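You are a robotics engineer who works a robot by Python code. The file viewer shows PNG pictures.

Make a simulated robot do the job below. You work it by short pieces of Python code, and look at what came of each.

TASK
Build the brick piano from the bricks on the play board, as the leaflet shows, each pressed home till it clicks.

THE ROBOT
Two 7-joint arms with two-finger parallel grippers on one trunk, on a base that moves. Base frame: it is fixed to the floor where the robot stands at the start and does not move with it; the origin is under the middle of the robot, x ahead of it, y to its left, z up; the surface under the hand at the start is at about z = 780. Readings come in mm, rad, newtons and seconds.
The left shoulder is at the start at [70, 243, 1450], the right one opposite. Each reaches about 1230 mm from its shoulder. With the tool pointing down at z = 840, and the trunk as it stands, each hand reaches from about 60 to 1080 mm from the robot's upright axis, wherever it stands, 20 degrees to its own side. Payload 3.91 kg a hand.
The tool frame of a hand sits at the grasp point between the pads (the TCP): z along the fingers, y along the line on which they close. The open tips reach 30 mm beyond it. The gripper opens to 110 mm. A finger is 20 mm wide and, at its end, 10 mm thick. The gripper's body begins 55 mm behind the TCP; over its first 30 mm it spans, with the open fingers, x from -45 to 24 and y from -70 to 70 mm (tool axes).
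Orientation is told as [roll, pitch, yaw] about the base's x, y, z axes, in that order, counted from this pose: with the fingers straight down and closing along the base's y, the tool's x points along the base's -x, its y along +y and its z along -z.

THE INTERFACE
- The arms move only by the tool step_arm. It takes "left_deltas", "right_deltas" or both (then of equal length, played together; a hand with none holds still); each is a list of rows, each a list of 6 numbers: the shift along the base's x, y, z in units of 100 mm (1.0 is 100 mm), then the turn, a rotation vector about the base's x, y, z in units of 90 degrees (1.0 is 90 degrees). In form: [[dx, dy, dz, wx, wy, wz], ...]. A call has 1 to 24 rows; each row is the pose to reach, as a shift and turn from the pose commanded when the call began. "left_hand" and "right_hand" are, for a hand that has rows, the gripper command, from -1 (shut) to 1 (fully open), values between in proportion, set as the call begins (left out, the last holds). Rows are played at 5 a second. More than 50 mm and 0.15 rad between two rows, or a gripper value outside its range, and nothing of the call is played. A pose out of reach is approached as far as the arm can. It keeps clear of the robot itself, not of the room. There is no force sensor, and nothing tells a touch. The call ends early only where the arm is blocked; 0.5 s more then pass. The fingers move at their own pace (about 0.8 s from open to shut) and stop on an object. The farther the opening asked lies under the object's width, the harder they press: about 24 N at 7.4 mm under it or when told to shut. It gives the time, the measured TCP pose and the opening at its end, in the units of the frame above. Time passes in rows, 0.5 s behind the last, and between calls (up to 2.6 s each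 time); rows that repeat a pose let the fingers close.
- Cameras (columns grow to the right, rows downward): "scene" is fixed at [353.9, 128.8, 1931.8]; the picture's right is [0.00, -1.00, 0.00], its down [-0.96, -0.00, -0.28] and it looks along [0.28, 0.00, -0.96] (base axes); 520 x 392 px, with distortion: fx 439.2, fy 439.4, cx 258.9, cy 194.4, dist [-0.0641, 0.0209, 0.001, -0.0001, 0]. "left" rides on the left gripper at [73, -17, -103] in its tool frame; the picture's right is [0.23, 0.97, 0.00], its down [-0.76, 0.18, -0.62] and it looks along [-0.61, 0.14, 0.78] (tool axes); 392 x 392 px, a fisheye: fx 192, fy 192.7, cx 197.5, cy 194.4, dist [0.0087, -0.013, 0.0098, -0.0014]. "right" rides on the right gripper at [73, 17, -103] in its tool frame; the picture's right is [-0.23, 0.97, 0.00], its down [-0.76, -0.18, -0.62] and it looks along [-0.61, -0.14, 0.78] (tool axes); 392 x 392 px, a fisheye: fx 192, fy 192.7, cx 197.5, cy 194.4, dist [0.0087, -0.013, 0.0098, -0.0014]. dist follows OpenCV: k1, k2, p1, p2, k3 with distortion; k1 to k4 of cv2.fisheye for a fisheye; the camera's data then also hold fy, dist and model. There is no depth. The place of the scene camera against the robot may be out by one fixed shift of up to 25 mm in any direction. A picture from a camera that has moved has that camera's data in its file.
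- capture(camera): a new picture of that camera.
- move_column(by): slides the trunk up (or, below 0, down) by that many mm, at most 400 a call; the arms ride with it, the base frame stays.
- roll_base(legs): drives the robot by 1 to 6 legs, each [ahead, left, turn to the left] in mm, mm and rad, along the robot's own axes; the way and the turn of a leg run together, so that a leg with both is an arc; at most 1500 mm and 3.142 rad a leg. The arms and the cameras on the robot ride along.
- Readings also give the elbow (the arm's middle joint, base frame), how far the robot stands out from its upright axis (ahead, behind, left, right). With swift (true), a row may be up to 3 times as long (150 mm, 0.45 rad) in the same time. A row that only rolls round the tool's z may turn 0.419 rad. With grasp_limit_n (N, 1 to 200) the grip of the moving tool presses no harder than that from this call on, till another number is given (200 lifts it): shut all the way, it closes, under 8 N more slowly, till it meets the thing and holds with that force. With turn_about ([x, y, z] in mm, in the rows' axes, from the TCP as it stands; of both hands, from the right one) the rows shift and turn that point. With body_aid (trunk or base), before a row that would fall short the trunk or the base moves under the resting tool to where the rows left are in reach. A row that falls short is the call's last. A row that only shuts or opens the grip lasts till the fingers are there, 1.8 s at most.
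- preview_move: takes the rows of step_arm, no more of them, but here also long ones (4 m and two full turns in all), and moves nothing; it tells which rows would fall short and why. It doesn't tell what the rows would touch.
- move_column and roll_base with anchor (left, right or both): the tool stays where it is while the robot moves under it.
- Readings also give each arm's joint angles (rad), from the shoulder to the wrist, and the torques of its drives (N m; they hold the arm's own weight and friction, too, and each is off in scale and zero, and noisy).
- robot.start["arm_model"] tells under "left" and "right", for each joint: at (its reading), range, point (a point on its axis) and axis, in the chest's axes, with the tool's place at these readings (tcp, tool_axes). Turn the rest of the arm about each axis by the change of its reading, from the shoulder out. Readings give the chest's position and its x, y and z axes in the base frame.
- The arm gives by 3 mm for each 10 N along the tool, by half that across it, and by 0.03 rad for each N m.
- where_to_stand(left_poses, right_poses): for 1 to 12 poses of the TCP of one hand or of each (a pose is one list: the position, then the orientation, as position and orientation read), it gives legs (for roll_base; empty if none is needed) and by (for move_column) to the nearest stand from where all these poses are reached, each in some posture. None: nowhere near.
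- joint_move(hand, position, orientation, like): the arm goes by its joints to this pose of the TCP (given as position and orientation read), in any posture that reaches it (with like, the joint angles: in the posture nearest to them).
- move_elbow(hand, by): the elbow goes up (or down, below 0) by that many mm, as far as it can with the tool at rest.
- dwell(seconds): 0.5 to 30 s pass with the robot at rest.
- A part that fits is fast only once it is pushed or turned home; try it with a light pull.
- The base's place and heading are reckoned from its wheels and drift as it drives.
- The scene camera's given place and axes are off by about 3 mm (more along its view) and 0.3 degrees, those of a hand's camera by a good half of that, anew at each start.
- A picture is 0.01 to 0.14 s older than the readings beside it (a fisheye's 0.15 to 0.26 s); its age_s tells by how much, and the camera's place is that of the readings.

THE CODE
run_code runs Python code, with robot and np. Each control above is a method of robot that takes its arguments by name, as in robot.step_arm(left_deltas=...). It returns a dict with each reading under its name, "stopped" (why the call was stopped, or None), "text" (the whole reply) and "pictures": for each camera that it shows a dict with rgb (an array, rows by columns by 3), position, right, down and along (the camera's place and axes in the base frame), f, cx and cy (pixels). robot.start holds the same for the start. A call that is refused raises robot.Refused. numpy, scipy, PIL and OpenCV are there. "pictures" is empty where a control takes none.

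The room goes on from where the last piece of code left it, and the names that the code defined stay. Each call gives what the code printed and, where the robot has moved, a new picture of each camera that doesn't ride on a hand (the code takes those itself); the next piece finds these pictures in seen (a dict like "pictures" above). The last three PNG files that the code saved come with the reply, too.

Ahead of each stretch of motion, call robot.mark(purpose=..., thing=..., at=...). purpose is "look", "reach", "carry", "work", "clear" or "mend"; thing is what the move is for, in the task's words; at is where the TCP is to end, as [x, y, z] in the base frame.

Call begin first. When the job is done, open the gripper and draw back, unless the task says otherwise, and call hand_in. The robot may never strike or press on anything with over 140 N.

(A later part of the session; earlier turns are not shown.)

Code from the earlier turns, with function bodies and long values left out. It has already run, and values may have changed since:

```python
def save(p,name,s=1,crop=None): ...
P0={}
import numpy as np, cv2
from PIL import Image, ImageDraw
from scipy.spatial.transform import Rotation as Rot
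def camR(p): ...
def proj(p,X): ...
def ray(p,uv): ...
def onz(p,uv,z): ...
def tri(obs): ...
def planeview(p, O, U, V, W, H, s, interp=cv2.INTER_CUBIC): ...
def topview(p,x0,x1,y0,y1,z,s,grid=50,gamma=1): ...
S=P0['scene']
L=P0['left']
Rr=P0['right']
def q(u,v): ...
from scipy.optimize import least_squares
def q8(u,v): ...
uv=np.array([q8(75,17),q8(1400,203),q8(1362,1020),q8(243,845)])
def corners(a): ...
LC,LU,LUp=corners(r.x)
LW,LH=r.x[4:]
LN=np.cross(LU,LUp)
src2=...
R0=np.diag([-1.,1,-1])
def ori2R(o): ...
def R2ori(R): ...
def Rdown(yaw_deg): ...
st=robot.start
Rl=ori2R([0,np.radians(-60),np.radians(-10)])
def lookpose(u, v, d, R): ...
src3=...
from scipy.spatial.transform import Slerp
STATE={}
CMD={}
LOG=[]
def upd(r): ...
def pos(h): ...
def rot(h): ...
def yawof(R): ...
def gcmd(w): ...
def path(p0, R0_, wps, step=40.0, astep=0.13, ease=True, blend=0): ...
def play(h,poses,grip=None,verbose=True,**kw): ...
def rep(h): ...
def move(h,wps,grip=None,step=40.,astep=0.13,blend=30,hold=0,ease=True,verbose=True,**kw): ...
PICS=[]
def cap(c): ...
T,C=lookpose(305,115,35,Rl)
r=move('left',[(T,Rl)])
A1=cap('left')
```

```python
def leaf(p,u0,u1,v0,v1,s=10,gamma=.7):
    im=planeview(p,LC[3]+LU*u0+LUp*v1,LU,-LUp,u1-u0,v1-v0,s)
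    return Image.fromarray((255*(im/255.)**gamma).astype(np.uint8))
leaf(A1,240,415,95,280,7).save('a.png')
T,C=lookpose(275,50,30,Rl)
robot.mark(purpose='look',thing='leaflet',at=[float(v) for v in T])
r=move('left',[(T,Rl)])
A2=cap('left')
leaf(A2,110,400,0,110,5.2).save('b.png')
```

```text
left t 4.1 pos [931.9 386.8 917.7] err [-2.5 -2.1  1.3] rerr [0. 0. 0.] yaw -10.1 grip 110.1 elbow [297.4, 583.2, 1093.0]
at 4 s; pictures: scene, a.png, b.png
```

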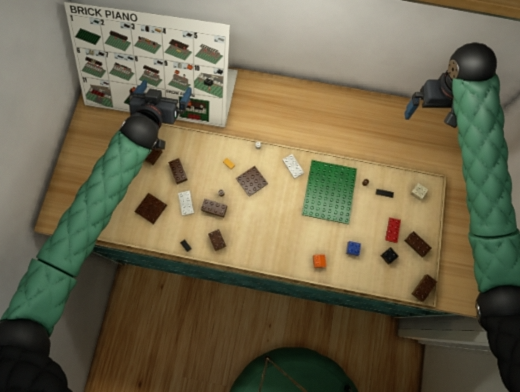

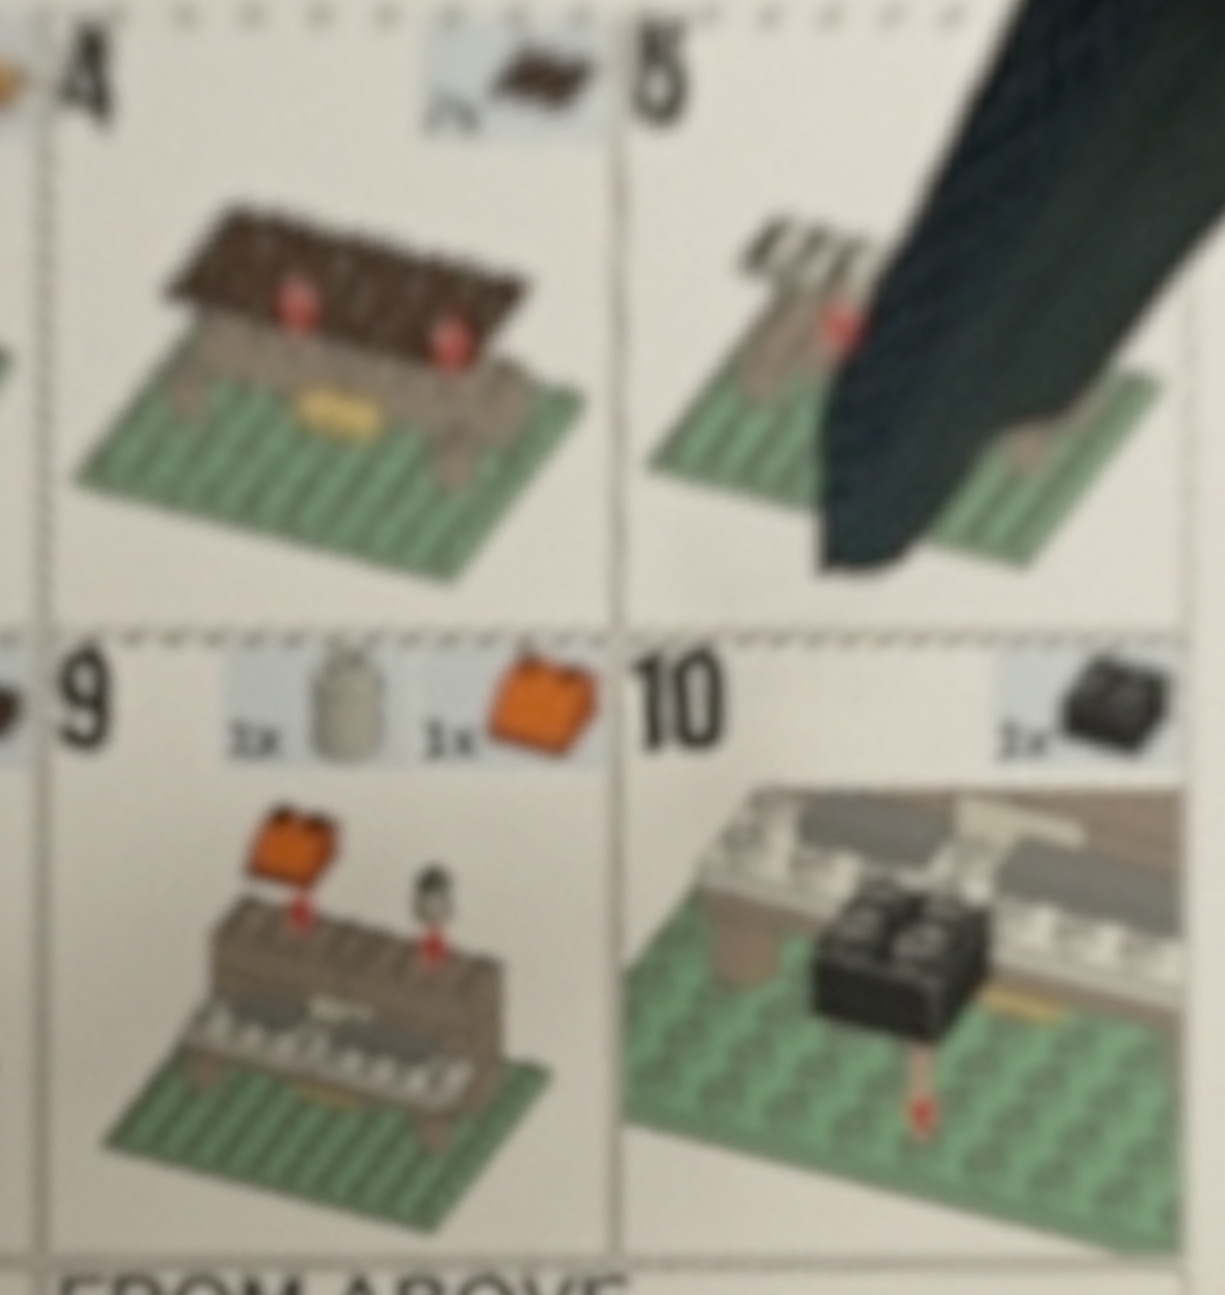

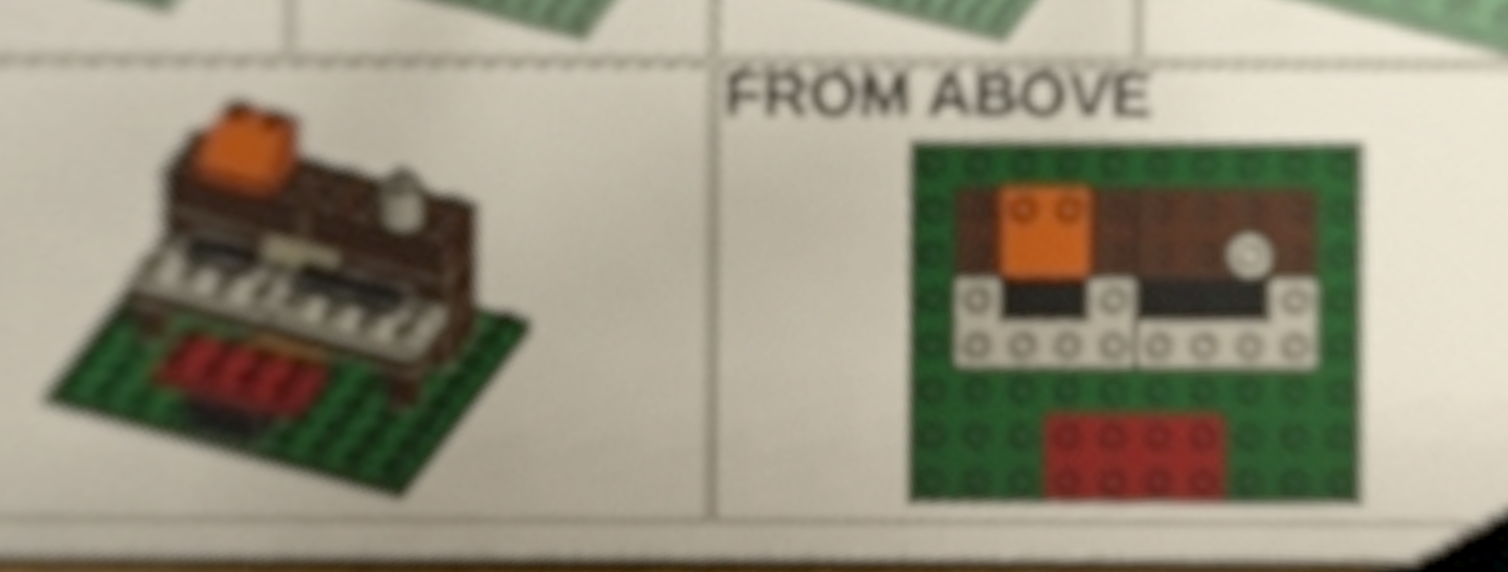

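```python
T,C=lookpose(165,180,25,Rl)
robot.mark(purpose='look',thing='leaflet',at=[float(v) for v in T])
r=move('left',[(T,Rl)])
A3=cap('left')
leaf(A3,75,335,185,285,6).save('a.png')
leaf(A3,0,250,95,195,6).save('b.png')
print(STATE['stands out'])
```

```text
left t 6.4 pos [1023.2  486.2 1027.1] err [1.7 0.9 0.5] rerr [0. 0. 0.] yaw -10.0 grip 110.1 elbow [364.1, 621.4, 1201.4]
[1064.0, 270.0, 718.0, 451.0]
at 6 s; pictures: scene, a.png, b.png
```

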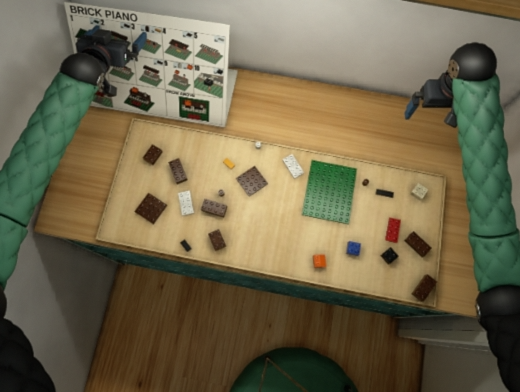

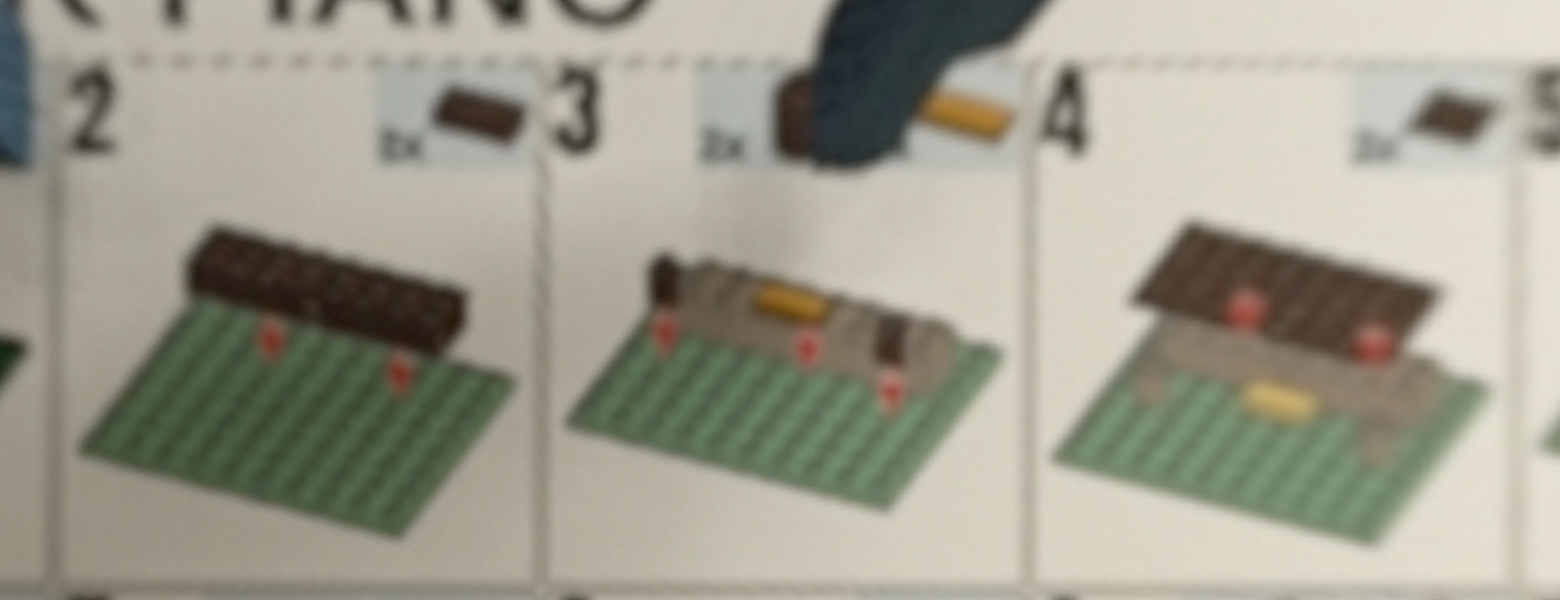

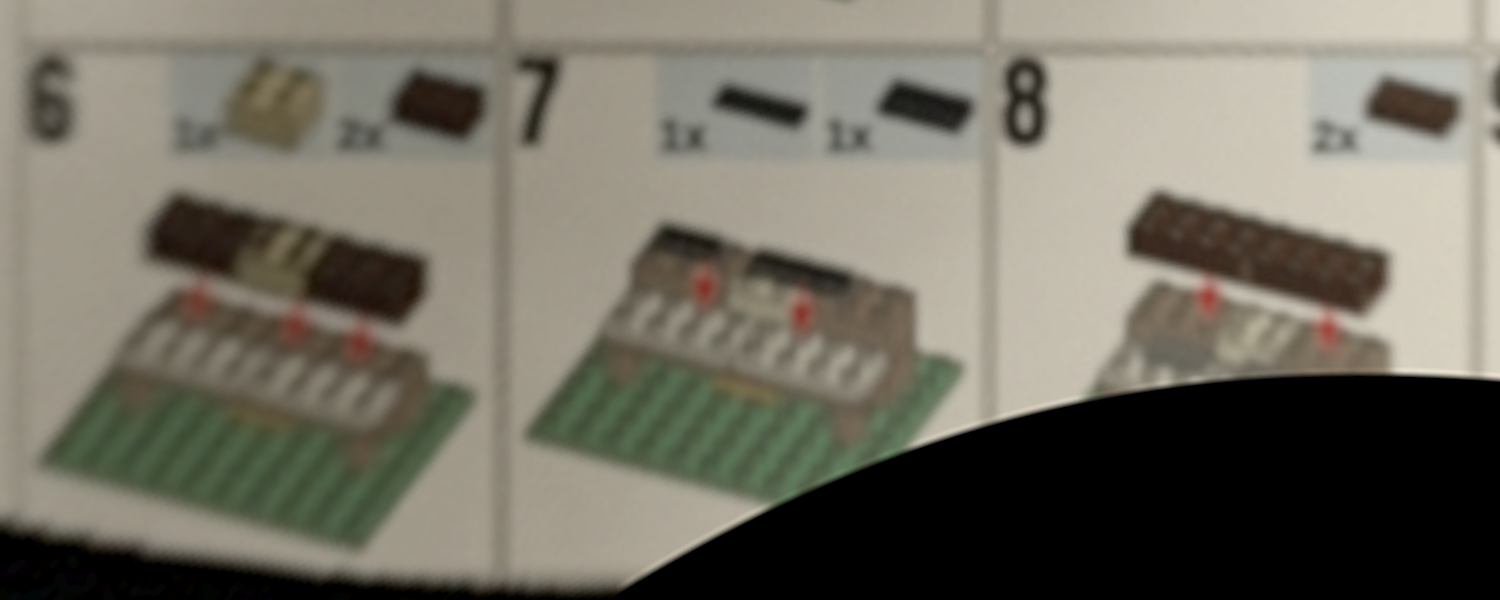

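```python
S1=cap('scene')
topview(S1,400,930,-400,600,783,1.55,gamma=.8).save('a.png')
save(Rr,'b.png',7,(135,0,360,85))
import os; print(os.cpu_count())
try:
    import numba; print('numba')
except Exception as e: print(e)
import shutil; print(shutil.which('gcc'),shutil.which('cc'))
```

```text
2
No module named 'numba'
None None
at 6 s; pictures: a.png, b.png
```

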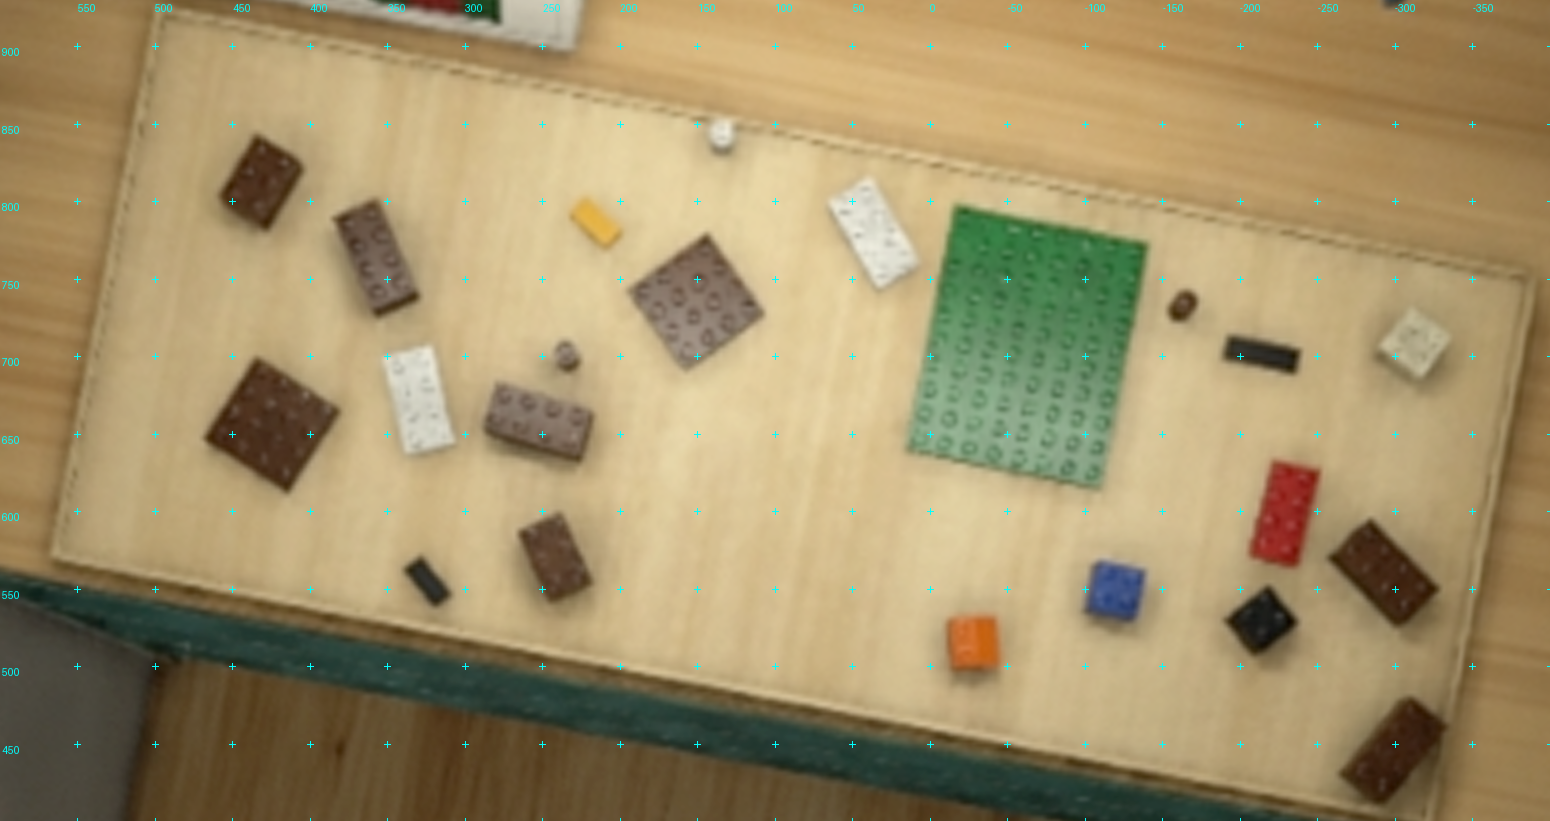

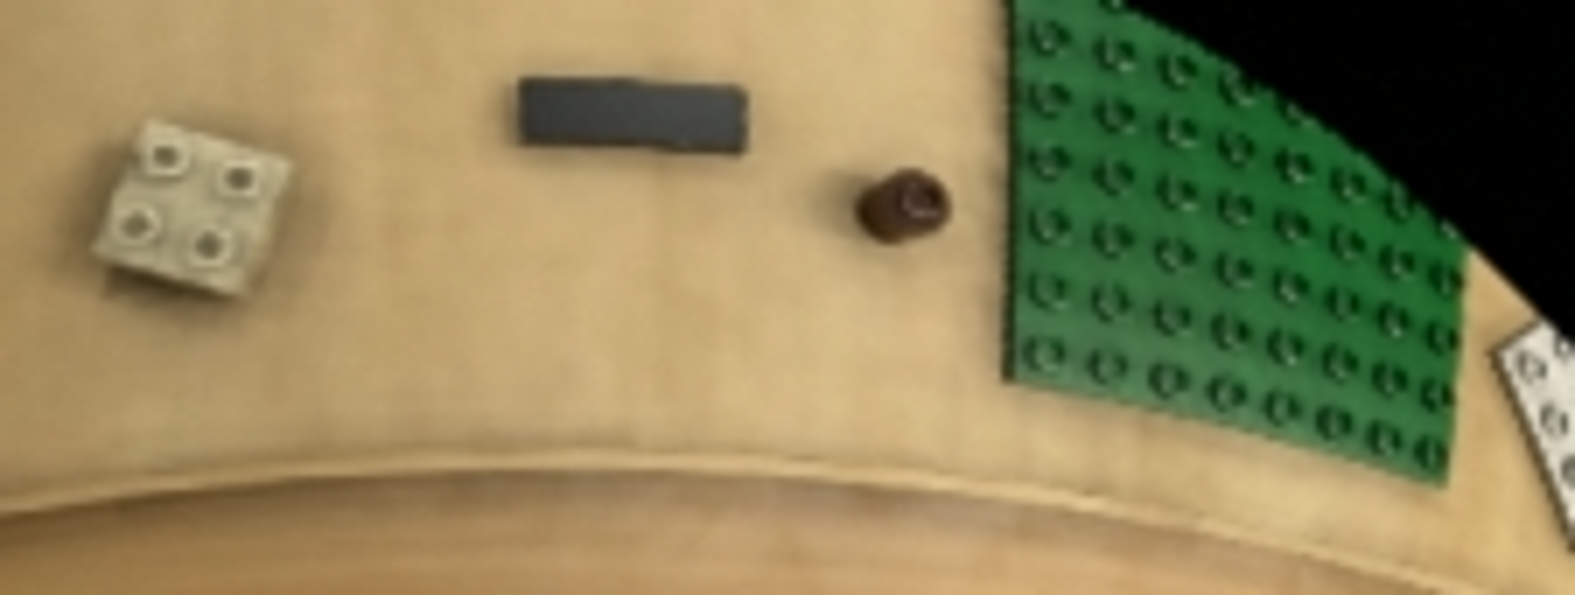

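```python
def toolcam(p):
    h=p['cam'];t=np.array(p['state'][h+'_position']);R=ori2R(p['state'][h+'_orientation'])
    o=dict(p);o['position']=R.T@(p['position']-t)
    for k in('right','down','along'):o[k]=R.T@p[k]
    return o
for p in (L,A1,A2,A3,Rr):
    o=toolcam(p);print(o['position'],o['right']*100,o['down']*100,o['along']*100)
ims=[]
for p in(L,Rr):
    o=toolcam(p)
    for y in(-55,55):
        im=planeview(o,[-25,y,-30],[1,0,0],[0,0,1],50,75,8)
        im=Image.fromarray((255*(im/255.)**.55).astype(np.uint8));d=ImageDraw.Draw(im)
        for x in(-10,0,10):d.line([(x+25)*8,0,(x+25)*8,600],fill=(255,0,0))
        for z in(0,10,20,30):d.line([0,(z+30)*8,400,(z+30)*8],fill=(255,0,0))
        ims.append(np.array(im))
Image.fromarray(np.hstack(ims)).save('a.png')
ims=[]
for p in(L,Rr):
    o=toolcam(p)
    im=planeview(o,[10,-90,-40],[0,1,0],[0,0,1],180,80,8)
    im=Image.fromarray((255*(im/255.)**.55).astype(np.uint8));d=ImageDraw.Draw(im)
    for x in(-65,-55,55,65):d.line([(x+90)*8,0,(x+90)*8,640],fill=(255,0,0))
    for z in(0,30):d.line([0,(z+40)*8,1440,(z+40)*8],fill=(255,0,0))
    ims.append(np.array(im))
Image.fromarray(np.vstack(ims)).save('b.png')
```

```text
[  72.82  -16.13 -102.11] [22.46 97.44 -0.2 ] [-76.08  17.42 -62.51] [-60.88  14.2   78.05]
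[  73.11  -16.45 -104.73] [22.86 97.36 -0.2 ] [-76.11  17.76 -62.39] [-60.7   14.41  78.15]
[  73.79  -18.39 -103.71] [22.66 97.4  -0.18] [-76.19  17.6  -62.33] [-60.68  14.27  78.21]
[  73.23  -15.98 -103.92] [22.69 97.4  -0.08] [-76.2   17.7  -62.29] [-60.66  14.2   78.22]
[  72.31   15.69 -104.49] [-22.61  97.41   0.02] [-76.09 -17.64 -62.45] [-60.84 -14.14  78.1 ]
at 6 s; pictures: a.png, b.png
```

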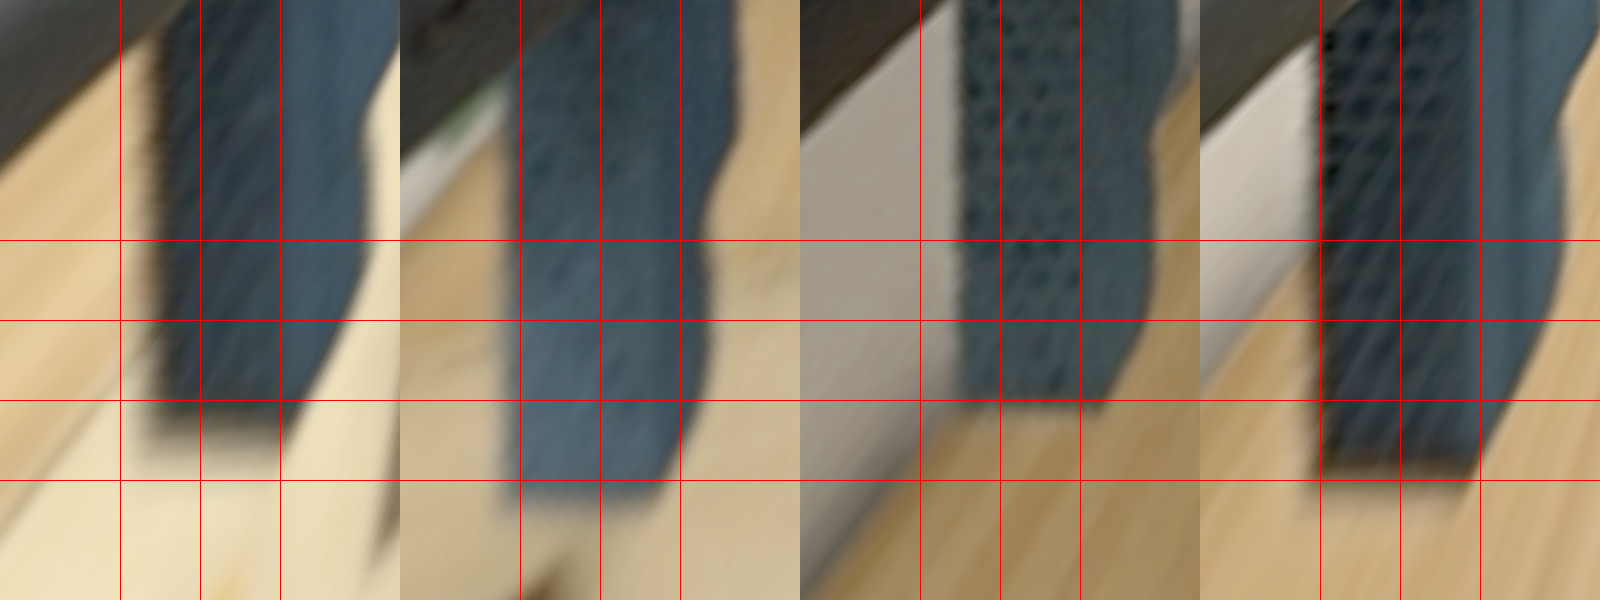

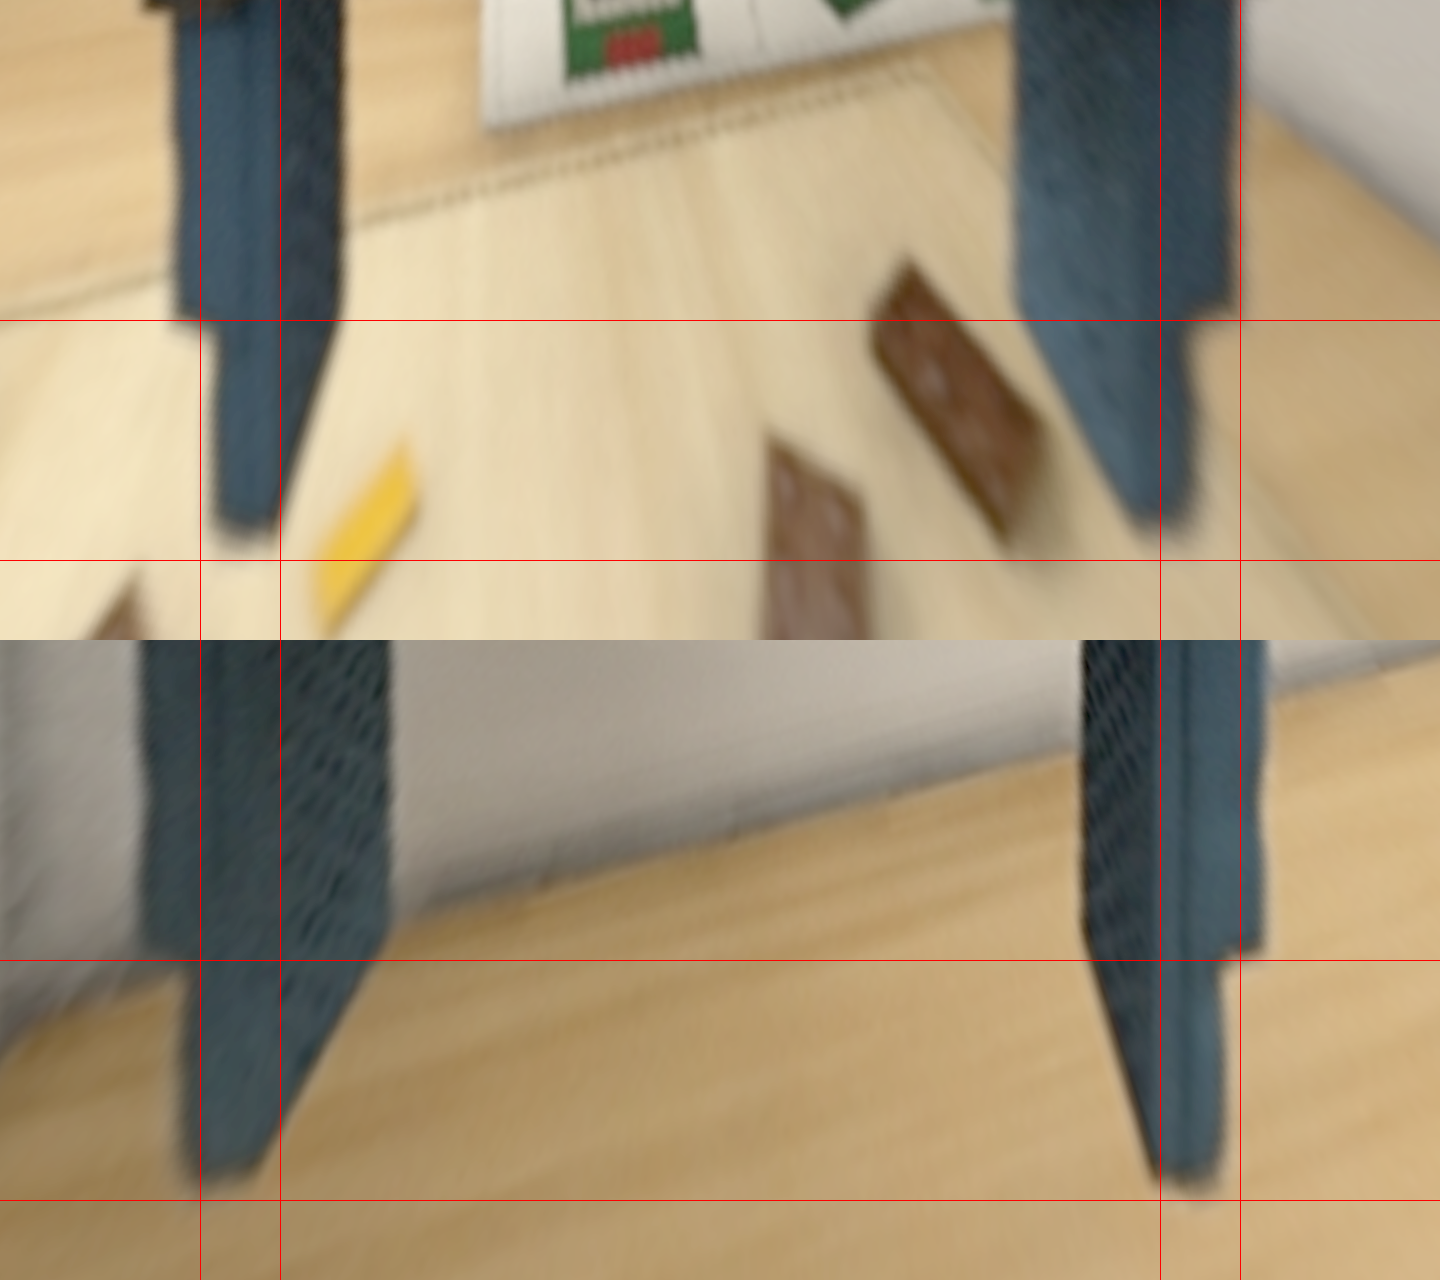

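```python
r=robot.capture(camera='left');print(r['text'])
print(r['pictures']['left']['position'],A3['position'])
for h,c,s in LOG: print(c[0],s['left_position'],s['left_orientation'],s['right_position'],s['right_orientation'],s['chest position'],s['robot x, y, heading'])
for p in(L,A1,A2,A3): print(p['state']['clock'],p['state']['left_position'],p['position'])
for p,(h,c,s) in zip((A1,A2,A3),LOG): print(p['position']-(c[0]+c[1]@[73,-17,-103]))
r=robot.capture(camera='right');print(r['pictures']['right']['position'],Rr['position'])
print(np.abs(r['pictures']['right']['rgb'].astype(float)-Rr['rgb']).mean())
R2=r['pictures']['right']
g=lambda p:cv2.cvtColor(p['rgb'],cv2.COLOR_RGB2GRAY).astype(np.float32)[0:90,120:330]
print(cv2.phaseCorrelate(g(Rr),g(R2)))
print(S['position'],S1['position'])
```

```text
taken
[ 895.7  492.2 1015.9] [ 895.7  492.2 1015.9]
[956.9  354.48 975.26] [956.6, 353.6, 976.9] [0.003, -1.045, -0.177] [840.8, -280.2, 1001.2] [-0.002, 0.002, 0.0] [13.9, 2.6, 1449.6] [-1.9, 1.8, 0.001]
[934.38 388.87 916.44] [931.9, 386.8, 917.7] [0.003, -1.045, -0.177] [840.2, -280.2, 1001.6] [-0.002, 0.002, 0.0] [13.8, 3.2, 1450.1] [-1.9, 1.8, 0.001]
[1021.49  485.31 1026.6 ] [1023.2, 486.2, 1027.1] [0.003, -1.045, -0.175] [840.4, -280.3, 1001.5] [-0.002, 0.002, 0.0] [14.0, 3.0, 1448.2] [-1.9, 1.8, 0.001]
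0.0 [691.0, 310.0, 1028.2] [ 618.4  294.1 1130.5]
3.3 [956.6, 353.6, 976.9] [828.4 359.5 966.2]
4.1 [931.9, 386.8, 917.7] [803.9 390.7 905.9]
6.4 [1023.2, 486.2, 1027.1] [ 895.7  492.2 1015.9]
[-1.76 -0.07  2.66]
[-3.74 -3.26  1.18]
[0.95 1.8  1.02]
[ 768.8 -264.1 1105.8] [ 769.1 -264.1 1105.5]
1.4552551888102179
((0.19396762516547028, 0.22398095406120433), 0.9552819206881425)
[ 353.9  128.8 1931.8] [ 353.9  128.8 1931.8]
at 6 s; pictures: none, as the robot has not moved
```

```python
src4=r'''
import time
from scipy import ndimage
GEO=dict(pitch=16.,sh=4.0,sr=4.8,hr=3.0,HB=19.2,HP=6.4)
def T4(x,y,z,yaw,rx=0,ry=0):
    T=np.eye(4);T[:3,:3]=Rot.from_euler('xyz',[rx,ry,yaw],degrees=True).as_matrix();T[:3,3]=[x,y,z];return T
def unT(T):
    e=Rot.from_matrix(T[:3,:3]).as_euler('xyz',degrees=True);return np.r_[T[:3,3],e[2],e[0],e[1]]
def PT(p,R):
    T=np.eye(4);T[:3,:3]=R;T[:3,3]=p;return T
def mk(nx,ny,h,col,kind='box',T=None): return dict(nx=nx,ny=ny,h=h,col=col,kind=kind,T=np.eye(4) if T is None else T)
def withT(pc,T): o=dict(pc);o['T']=T;return o
def dims(pc):
    g=GEO['pitch'];h=GEO[pc['h']] if isinstance(pc['h'],str) else pc['h']
    return pc['nx']*g/2-.1,pc['ny']*g/2-.1,h
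def bbox(pc,m=0):
    a,b,h=dims(pc);h2=h+(0 if pc['kind']=='tile' else GEO['sh'])
    c=np.array([[i*(a+m),j*(b+m),k] for i in(-1,0,1) for j in(-1,0,1) for k in(0,h2)])
    return c@pc['T'][:3,:3].T+pc['T'][:3,3]
NF=14
def cyl(o,d,cx,cy,r,z0,z1):
    ox=o[0]-cx;oy=o[1]-cy
    A=d[:,0]**2+d[:,1]**2+1e-12;B=ox*d[:,0]+oy*d[:,1];C=ox*ox+oy*oy-r*r
    D=B*B-A*C;sq=np.sqrt(np.maximum(D,0));t0=(-B-sq)/A;t1=(-B+sq)/A
    ta=(z1-o[2])/d[:,2];tb=(z0-o[2])/d[:,2]
    tz0=np.minimum(ta,tb);tz1=np.maximum(ta,tb)
    tn=np.maximum(t0,tz0);ok=(D>0)&(tn<np.minimum(t1,tz1))&(tn>0)
    return ok,tn,tz0>t0,ox+tn*d[:,0],oy+tn*d[:,1]
def cast(pc,O,D):
    # returns t,label,c,s ; labels 0 top,1-4 sides,5 studtop,6 studside(7,8),9 hole(10,11),12 slope,13 hole2
    T=pc['T'];o=T[:3,:3].T@(O-T[:3,3]);dall=D@T[:3,:3]
    a,b,h=dims(pc);g=GEO['pitch'];sh=GEO['sh'];kind=pc['kind']
    N=len(D);tt=np.full(N,np.inf,np.float32);LB=np.zeros(N,np.int8);CC=np.zeros(N,np.float32);SS=np.zeros(N,np.float32)
    dall=np.where(np.abs(dall)<1e-9,1e-9,dall)
    lo=np.array([-a,-b,0]);hi=np.array([a,b,h+sh])
    t0=(lo-o)/dall;t1=(hi-o)/dall
    tn=np.minimum(t0,t1).max(1);tf=np.maximum(t0,t1).min(1)
    idx=np.nonzero((tn<tf)&(tn>0))[0]
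    if not len(idx): return tt,LB,CC,SS
    d=dall[idx];n=len(idx);c=np.zeros(n);s=np.zeros(n)
    Rz=T[:2,:2]
    if kind=='round':
        ok,t,top,px,py=cyl(o,d,0,0,a,0,h);t=np.where(ok,t,np.inf);lb=np.where(top,0,6)
        c=np.where(top,0,px/a);s=np.where(top,0,py/a)
    else:
        hi=np.array([a,b,h]);t0=(lo-o)/d;t1=(hi-o)/d;tm=np.minimum(t0,t1);ax=tm.argmax(1);tn=tm.max(1);tf=np.maximum(t0,t1).min(1)
        lb=np.where(ax==2,0,np.where(ax==0,np.where(d[:,0]<0,1,2),np.where(d[:,1]<0,3,4)))
        if kind=='slope': # falls towards +y
            k=(h-GEO.get('lip',3.4))/b;nn=np.array([0,k,1.]);den=d@nn;tp=(h-o@nn)/den
            m=(den<0)&(tp>tn);lb=np.where(m,12,lb);tn=np.where(m,tp,tn);tf=np.where(den>0,np.minimum(tf,tp),tf)
        t=np.where(tn<tf,tn,np.inf)
    if kind!='tile':
        for zz in(h+sh,h+sh/2,h):
            tq=(zz-o[2])/d[:,2]
            i=np.clip(np.floor((o[0]+tq*d[:,0])/g+pc['nx']/2),0,pc['nx']-1);j=np.clip(np.floor((o[1]+tq*d[:,1])/g+pc['ny']/2),0,(pc['ny']-1) if kind!='slope' else 0)
            ok,ts,top,px,py=cyl(o,d,(i+.5-pc['nx']/2)*g,(j+.5-pc['ny']/2)*g,GEO['sr'],h,h+sh)
            m=ok&(ts<t-1e-6);r=np.hypot(px,py);hole=top&(r<GEO['hr'])
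            t=np.where(m,ts,t);lb=np.where(m,np.where(top,np.where(hole,9,5),6),lb)
            f=np.where(top,np.where(hole,1/GEO['hr'],0),1/GEO['sr'])
            c=np.where(m,px*f,c);s=np.where(m,py*f,s)
    tt[idx]=t;LB[idx]=lb;CC[idx]=Rz[0,0]*c+Rz[0,1]*s;SS[idx]=Rz[1,0]*c+Rz[1,1]*s
    return tt,LB,CC,SS
_rc={}
def camrays(p,roi,ss):
    key=(p['model'],ss)
    if key not in _rc:
        H,W=p['rgb'].shape[:2];u=(np.arange(W*ss)+.5)/ss-.5;v=(np.arange(H*ss)+.5)/ss-.5
        q_=dict(p);q_.update(right=[1,0,0],down=[0,1,0],along=[0,0,1])
        _rc[key]=ray(q_,np.stack(np.meshgrid(u,v),-1)).astype(np.float32)
    u0,v0,u1,v1=roi
    return _rc[key][v0*ss:v1*ss,u0*ss:u1*ss].reshape(-1,3)@np.linalg.inv(camR(p)).T
NOM={'left':np.array([73,-17,-103.]),'right':np.array([73,17,-103.])}
TC={}
def fingermask(p,grow=1.5):
    H,W=p['rgb'].shape[:2];M=np.zeros((H,W),np.uint8)
    if p['cam']=='scene': return M>0
    o=dict(p);o.update(TC[p['cam']]);w=p['state'][p['cam']+'_grip_width']/2
    for sg in(-1,1):
        for (y1,z0,z1) in((9.5,-5,28.5),(14.5,-60,1)):
            c=np.array([[x,sg*(w+y),z] for x in(-10.3,10.3) for y in(-.3,y1) for z in np.linspace(z0,z1,5)])
            cv2.fillConvexPoly(M,cv2.convexHull(np.round(proj(o,c)*16).astype(np.int32)),1,shift=4)
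    c=np.array([[24,y,-55] for y in np.linspace(-75,75,12)]);uv=proj(o,c)
    cv2.fillPoly(M,[np.round(np.vstack([uv,[[uv[-1,0],391],[uv[0,0],391]]])).astype(np.int32)],1)
    v,u=np.mgrid[:H,:W];M[np.hypot(u-p['cx'],v-p['cy'])>214]=1
    return ndimage.distance_transform_edt(M==0)<=grow
PSF={'left':1.0,'right':.55,'scene':.6}
class View:
    def __init__(s,p,group,static=(),margin=7,ss=3,roi=None,mask=None,hp=4.):
        s.p=p;s.ss=ss;s.hp=hp;H,W=p['rgb'].shape[:2]
        if roi is None:
            uv=proj(p,np.vstack([bbox(g) for g in group]))
            roi=(int(max(0,uv[:,0].min()-margin)),int(max(0,uv[:,1].min()-margin)),int(min(W,uv[:,0].max()+margin+1)),int(min(H,uv[:,1].max()+margin+1)))
        s.roi=roi;u0,v0,u1,v1=roi;s.w=u1-u0;s.h=v1-v0
        s.D=camrays(p,roi,ss);s.O=np.array(p['position'],float)
        s.img=p['rgb'][v0:v1,u0:u1].astype(np.float32)
        s.ok=~fingermask(p)[v0:v1,u0:u1]
        if mask is not None: s.ok&=~mask[v0:v1,u0:u1]
        s.cols={}
        N=len(s.D);s.st=(np.full(N,np.inf,np.float32),np.zeros(N,np.int32),np.zeros(N,np.float32),np.zeros(N,np.float32))
        s.st=s.rend(static,'s')
        yy,xx=np.divmod(np.arange(N),s.w*ss);s.pix=(yy//ss)*s.w+xx//ss
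        t=s.rend(group,'g')[0];near=(t<s.st[0]).reshape(s.h,ss,s.w,ss).any((1,3))
        s.ok&=ndimage.distance_transform_edt(~near)<=margin
        s.okf=s.ok.astype(np.float32);s.den=cv2.GaussianBlur(s.okf,(0,0),hp)+1e-6
        s.y=s.high(s.img);s.wt=np.ones(len(s.y))
    def rend(s,pcs,tag):
        t,lb,c,sn=[a.copy() for a in s.st]
        for pc in pcs:
            k=s.cols.setdefault((tag,pc['col']),len(s.cols))
            t2,l2,c2,s2=cast(pc,s.O,s.D);m=t2<t
            t[m]=t2[m];lb[m]=1+k*NF+l2[m].astype(np.int32);c[m]=c2[m];sn[m]=s2[m]
        return t,lb,c,sn
    def high(s,F):
        lo=cv2.GaussianBlur(F*s.okf[...,None],(0,0),s.hp).reshape(F.shape)/s.den[...,None]
        return (F-lo)[s.ok]
    def colors(s,group):
        t,lb,c,sn=s.rend(group,'g');K=1+len(s.cols)*NF+2;n=s.w*s.h
        F=np.bincount(s.pix*K+lb,minlength=n*K)+np.bincount(s.pix*K+lb+1,c,n*K)+np.bincount(s.pix*K+lb+2,sn,n*K)
        F=(F.reshape(s.h,s.w,K)/s.ss**2).astype(np.float32)
        use=np.nonzero(np.abs(F).sum((0,1))>1e-3)[0];F=np.ascontiguousarray(F[...,use])
        F=cv2.GaussianBlur(F,(0,0),PSF[s.p['cam']]).reshape(F.shape);A=s.high(F).astype(float)
        Aw=A*s.wt[:,None];C=np.linalg.solve(Aw.T@A+.02*np.eye(len(use)),Aw.T@s.y)
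        s.C=np.zeros((K,3),np.float32);s.C[use]=C;s.pred=F@C
        r=s.y-A@C;e=np.linalg.norm(r,axis=1);s.wt=1/(1+(e/18)**2);s.cost=np.mean(np.log1p((e/18)**2));s.rms=np.sqrt(np.mean(r**2))
        return r
    def synth(s,group):
        t,lb,c,sn=s.rend(group,'g');I=s.C[lb]+s.C[lb+1]*c[:,None]+s.C[lb+2]*sn[:,None]
        I=cv2.resize(I.reshape(s.h*s.ss,s.w*s.ss,3),(s.w,s.h),interpolation=cv2.INTER_AREA)
        return s.high(cv2.GaussianBlur(I,(0,0),PSF[s.p['cam']]))
def gn(views,groupf,x0,steps,iters=8,prior=None,verbose=False,tol=.08):
    x=np.array(x0,float);x0=x.copy();steps=np.array(steps,float);free=np.nonzero(steps)[0]
    for it in range(iters):
        Hs=np.zeros((len(free),)*2);gs=np.zeros(len(free))
        for k,v in enumerate(views):
            r=v.colors(groupf(x,k));J=[]
            for i in free:
                e=np.zeros(len(x));e[i]=steps[i]
                J.append(((v.synth(groupf(x+e,k))-v.synth(groupf(x-e,k)))/2).ravel())
            J=np.array(J).T;w=np.repeat(v.wt,3);Hs+=(J*w[:,None]).T@J/400;gs+=(J*w[:,None]).T@r.ravel()/400
        if prior is not None:
            pw=(steps[free]/np.array(prior,float)[free])**2;Hs+=np.diag(pw);gs-=pw*(x-x0)[free]/steps[free]
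        dx=np.linalg.solve(Hs+1e-4*np.eye(len(free)),gs)*1.3;dx/=max(1,np.abs(dx).max()/5)
        x[free]+=dx*steps[free]
        if verbose: print(it,x,[round(v.rms,2) for v in views])
        if np.abs(dx).max()<tol: break
    for k,v in enumerate(views): v.colors(groupf(x,k))
    sd=np.zeros(len(x));sd[free]=np.sqrt(np.diag(np.linalg.inv(Hs+1e-4*np.eye(len(free)))))*steps[free]
    return x,sd
def fit(ps,pc,free='xyw',static=(),rounds=2,iters=8,margin=7,rel=None,prior=None,ss=3,mask=None):
    # pc: piece with world T; rel: further pieces in its frame
    if isinstance(ps,dict): ps=[ps]
    x=unT(pc['T']);sz=max(pc['nx'],pc['ny'])*8
    sc=3 if all(p['cam']=='scene' for p in ps) else 1
    a=np.degrees(.35/sz)*sc;st=[.35*sc*('x' in free),.35*sc*('y' in free),.5*sc*('z' in free),a*('w' in free and pc['kind']!='round'),a*1.5*('t' in free),a*1.5*('t' in free)]
    def gf(x,k):
        T=T4(*x);return [withT(pc,T)]+[withT(r,T@r['T']) for r in(rel or[])]
    for r in range(rounds):
        vs=[View(p,gf(x,0),static,margin,ss,mask=mask) for p in ps]
        x,sd=gn(vs,gf,x,st,iters,prior)
    return withT(pc,T4(*x)),x,sd,vs
def wires(pc,studs=True):
    a,b,h=dims(pc);g=GEO['pitch'];Ls=[];th=np.linspace(0,2*np.pi,25)
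    def seg(p,q_): Ls.append(np.linspace(p,q_,12))
    if pc['kind']=='round':
        for z in(0,h):Ls.append(np.stack([a*np.cos(th),a*np.sin(th),z+0*th],1))
    else:
        c=[(-a,-b),(a,-b),(a,b),(-a,b)]
        for i in range(4):
            hh=lambda y:h if pc['kind']!='slope' or y<0 else 3.4
            seg((*c[i],0),(*c[i-1],0));seg((*c[i],0),(*c[i],hh(c[i][1])))
            if pc['kind']=='slope' and c[i][1]!=c[i-1][1]:
                seg((c[i][0],-b,h),(c[i][0],0,h));seg((c[i][0],0,h),(c[i][0],b,3.4))
            else: seg((*c[i],hh(c[i][1])),(*c[i-1],hh(c[i-1][1])))
    if pc['kind']!='tile' and studs:
        for i in range(pc['nx']):
            for j in range(pc['ny'] if pc['kind']!='slope' else 1):
                Ls.append(np.stack([(i+.5-pc['nx']/2)*g+GEO['sr']*np.cos(th),(j+.5-pc['ny']/2)*g+GEO['sr']*np.sin(th),h+GEO['sh']+0*th],1))
    return [l@pc['T'][:3,:3].T+pc['T'][:3,3] for l in Ls]
def overlay(p,pcs,focus=None,size=700,margin=10,gamma=.7,flip=True,hide=True,occ=(),colors=None):
    H,W=p['rgb'].shape[:2];uv=proj(p,np.vstack([bbox(g) for g in(focus or pcs)]))
    u0,v0,u1,v1=int(max(0,uv[:,0].min()-margin)),int(max(0,uv[:,1].min()-margin)),int(min(W,uv[:,0].max()+margin)),int(min(H,uv[:,1].max()+margin))
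    s=max(1,int(size/max(u1-u0,v1-v0)))
    im=cv2.resize((255*(p['rgb'][v0:v1,u0:u1]/255.)**gamma).astype(np.uint8),None,fx=s,fy=s,interpolation=cv2.INTER_CUBIC)
    O=np.array(p['position'],float)
    for k,pc in enumerate(pcs):
        Ls=wires(pc);X=np.vstack(Ls);D=X-O;dist=np.linalg.norm(D,axis=1);vis=np.ones(len(X),bool)
        if hide:
            for o in list(pcs)+list(occ): vis&=cast(o,O,D/dist[:,None])[0]>dist-.8
        w=np.round(((proj(p,X)-[u0,v0]+.5)*s-.5)*16).astype(int);i=0
        for l in Ls:
            for j in range(i,i+len(l)-1):
                if vis[j] and vis[j+1]: cv2.line(im,tuple(map(int,w[j])),tuple(map(int,w[j+1])),colors[k] if colors else (0,255,255),1,cv2.LINE_AA,4)
            i+=len(l)
    return im[::-1,::-1].copy() if flip and p['cam']!='scene' else im
def sheet(ims,name,cols=None):
    cols=cols or len(ims);rows=[ims[i:i+cols] for i in range(0,len(ims),cols)]
    rs=[np.hstack([np.pad(a,((0,max(b.shape[0] for b in r)-a.shape[0]),(0,4),(0,0))) for a in r]) for r in rows]
    Image.fromarray(np.vstack([np.pad(a,((0,4),(0,max(b.shape[1] for b in rs)-a.shape[1]),(0,0))) for a in rs])).save(name)
'''
exec(src4); open('lib.py','a').write(src4)
for h,ps in(('left',(L,A1,A2,A3)),('right',(Rr,))):
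    os_=[toolcam(p) for p in ps]
    TC[h]={k:np.mean([o[k] for o in os_],0) for k in('right','down','along')};TC[h]['position']=NOM[h]
def tv(u,v): return 930-v/1.55,600-u/1.55
def ang(u0,v0,u1,v1): return np.degrees(np.arctan2(-(u1-u0),-(v1-v0)))
ZB=780.
spec=dict(
B23a=(3,2,'HB','brown','box',(262,182),ang(221,195,257,135)),
B24a=(4,2,'HB','brown','box',(377,257),ang(376,317,335,218)),
P44a=(4,4,'HP','brown','box',(272,425),ang(205,437,257,358)),
W24a=(4,2,'HP','white','box',(419,400),ang(407,456,383,353)),
B24b=(4,2,'HB','brown','box',(539,421),ang(594,411,497,383)),
Ra=(1,1,'HB','brown','round',(567,355),0),
T2=(2,1,'HP','black','tile',(428,581),ang(437,607,405,570)),
B23b=(3,2,'HB','brown','box',(555,557),ang(551,602,519,533)),
Y=(2,1,'HP','yellow','tile',(596,222),ang(621,232,586,198)),
P44b=(4,4,'HP','brown','box',(696,301),ang(763,314,708,234)),
RW=(1,1,'HB','white','round',(722,135),0),
W24b=(4,2,'HP','white','box',(873,233),ang(880,290,829,202)),
base=(10,8,'HP','green','box',(1028,346),ang(908,450,956,205)),
Rb=(1,1,'HB','brown','round',(1183,305),0),
T3=(3,1,'HP','black','tile',(1262,355),ang(1299,350,1227,337)),
Tan=(2,2,'HB','tan','box',(1414,345),ang(1451,338,1412,307)),
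Red=(4,2,'HP','red','box',(1285,513),ang(1250,556,1273,461)),
B24c=(4,2,'HB','brown','box',(1383,573),ang(1438,588,1371,519)),
B24d=(4,2,'HB','brown','box',(1392,750),ang(1341,773,1408,698)),
K22=(2,2,'HB','black','box',(1262,621),ang(1227,620,1269,587)),
Blue=(2,2,'HB','blue','box',(1115,591),ang(1086,612,1096,561)),
Or=(2,2,'HB','orange','slope',(973,643),3))
PS={}
t0=time.time()
for n,(nx,ny,h,col,kind,uv,yw) in spec.items():
    X=onz(S1,proj(S1,[*tv(*uv),783]),ZB+GEO[h]/2)
    pc=mk(nx,ny,h,col,kind,T4(X[0],X[1],ZB,yw))
    pc,x,sd,vs=fit(S1,pc,margin=4,ss=4,rounds=1)
    PS[n]=pc;print(n,x[:4],sd[[0,1,3]],round(vs[0].rms,1))
print(time.time()-t0)
sheet([overlay(S1,list(PS.values()),size=1500)],'a.png')
```

```text
B23a [808.67 429.46 780.   -30.3 ] [0.14 0.12 0.45] 6.1
B24a [760.47 355.48 780.    22.84] [0.13 0.13 0.31] 8.7
P44a [655.71 424.37 780.   -32.71] [0.09 0.09 0.21] 5.5
W24a [671.07 328.83 780.    12.81] [0.18 0.16 0.44] 6.8
B24b [655.33 251.77 780.    73.42] [0.12 0.13 0.32] 9.4
Ra [698.29 233.69 780.     0.  ] [0.18 0.2  0.  ] 7.5
T2 [554.26 323.82 780.    39.08] [0.15 0.14 0.69] 6.9
B23b [568.17 240.91 780.    24.41] [0.15 0.13 0.44] 7.8
Y [785.4  215.45 780.    46.06] [0.26 0.27 1.28] 4.8
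P44b [735.08 150.72 780.    35.65] [0.09 0.1  0.21] 7.9
RW [837.05 133.73 780.     0.  ] [0.23 0.28 0.  ] 10.4
W24b [777.94  36.59 780.    30.35] [0.17 0.16 0.4 ] 6.7
base [705.8  -62.8  780.   -11.34] [0.07 0.06 0.06] 8.6
Rb [ 730.44 -161.87  780.      0.  ] [0.2  0.17 0.  ] 7.1
T3 [ 700.7  -213.64  780.     78.24] [0.09 0.15 0.4 ] 4.7
Tan [ 703.95 -306.46  780.     52.72] [0.28 0.31 1.31] 8.4
Red [ 598.29 -228.75  780.    -13.92] [0.16 0.12 0.32] 6.4
B24c [ 558.71 -289.99  780.     44.68] [0.13 0.13 0.32] 6.7
B24d [ 444.88 -296.23  780.    -39.77] [0.18 0.17 0.43] 7.9
K22 [ 527.76 -211.69  780.    -52.05] [0.13 0.13 0.57] 8.2
Blue [ 546.73 -117.62  780.    -11.21] [0.15 0.15 0.68] 8.7
Or [513.85 -26.52 780.     4.04] [0.23 0.21 0.94] 10.2
10.354406356811523
at 6 s; pictures: a.png
```

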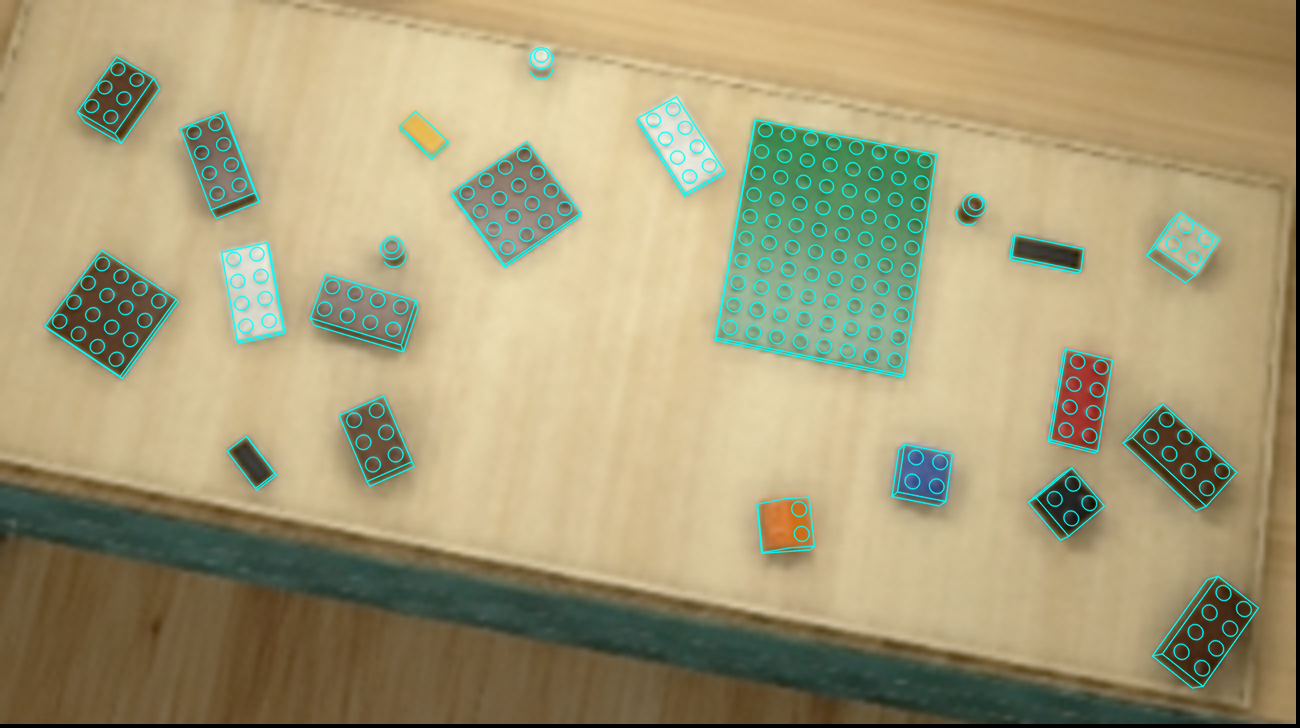

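```python
def coarse(p,pc,rng=8,st=2.,static=(),margin=7):
    v=View(p,[pc],static,margin+int(rng*192/np.linalg.norm(pc['T'][:3,3]-p['position'])),ss=1);best=None
    for dx in np.arange(-rng,rng+.1,st):
        for dy in np.arange(-rng,rng+.1,st):
            T=pc['T'].copy();T[:2,3]+=[dx,dy];v.wt[:]=1;v.colors([withT(pc,T)])
            if best is None or v.rms<best[0]:best=(v.rms,T)
    return withT(pc,best[1])
HL={}
ims=[]
for p,names in((L,'B23a B24a P44a W24a B24b Ra T2 B23b Y P44b W24b'),(Rr,'Tan T3 Rb W24b')):
    out=[]
    for n in names.split():
        pc=coarse(p,PS[n]);pc,x,sd,vs=fit(p,pc,margin=5)
        pz,xz,sdz,vz=fit(p,pc,'xyzw',margin=5,rounds=1)
        HL[p['cam'],n]=pc;out.append(pc)
        print(p['cam'],n,x[:4],'d',(x-unT(PS[n]['T']))[[0,1,3]],round(vs[0].rms,1),'z',xz[2].round(1),sdz[2].round(1))
    ims.append(overlay(p,out,size=1400))
sheet(ims,'a.png',1)
```

```text
left B23a [810.5  432.29 780.   -30.41] d [ 1.83  2.83 -0.12] 7.8 z 778.6 0.5
left B24a [762.23 358.31 780.    23.19] d [1.76 2.83 0.35] 7.0 z 781.0 0.7
left P44a [657.83 427.81 780.   -33.07] d [ 2.11  3.44 -0.36] 3.6 z 780.8 0.4
left W24a [673.36 332.97 780.    13.26] d [2.29 4.14 0.45] 5.8 z 777.4 0.4
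left B24b [656.65 255.75 780.    73.1 ] d [ 1.32  3.98 -0.32] 9.7 z 789.9 0.6
left Ra [699.52 237.05 780.     0.  ] d [1.23 3.36 0.  ] 6.1 z 776.9 0.9
left T2 [556.37 328.63 780.    39.14] d [2.11 4.81 0.06] 6.3 z 783.4 0.7
left B23b [569.87 245.05 780.    24.1 ] d [ 1.7   4.15 -0.31] 7.5 z 785.1 0.7
left Y [786.65 218.2  780.    47.94] d [1.25 2.74 1.89] 3.4 z 777.8 1.9
left P44b [735.78 154.29 780.    35.03] d [ 0.7   3.57 -0.62] 6.1 z 780.3 0.4
left W24b [778.58  39.09 780.    29.83] d [ 0.63  2.5  -0.53] 8.5 z 780.0 0.4
right Tan [ 699.27 -300.93  780.     53.71] d [-4.69  5.54  0.99] 10.8 z 780.9 0.3
right T3 [ 696.27 -205.35  780.     78.33] d [-4.43  8.29  0.09] 8.0 z 779.1 0.1
right Rb [ 725.68 -152.52  780.      0.  ] d [-4.76  9.35  0.  ] 9.2 z 782.0 0.3
right W24b [773.88  47.12 780.    29.6 ] d [-4.06 10.53 -0.76] 18.8 z 781.6 0.2
at 6 s; pictures: a.png
```

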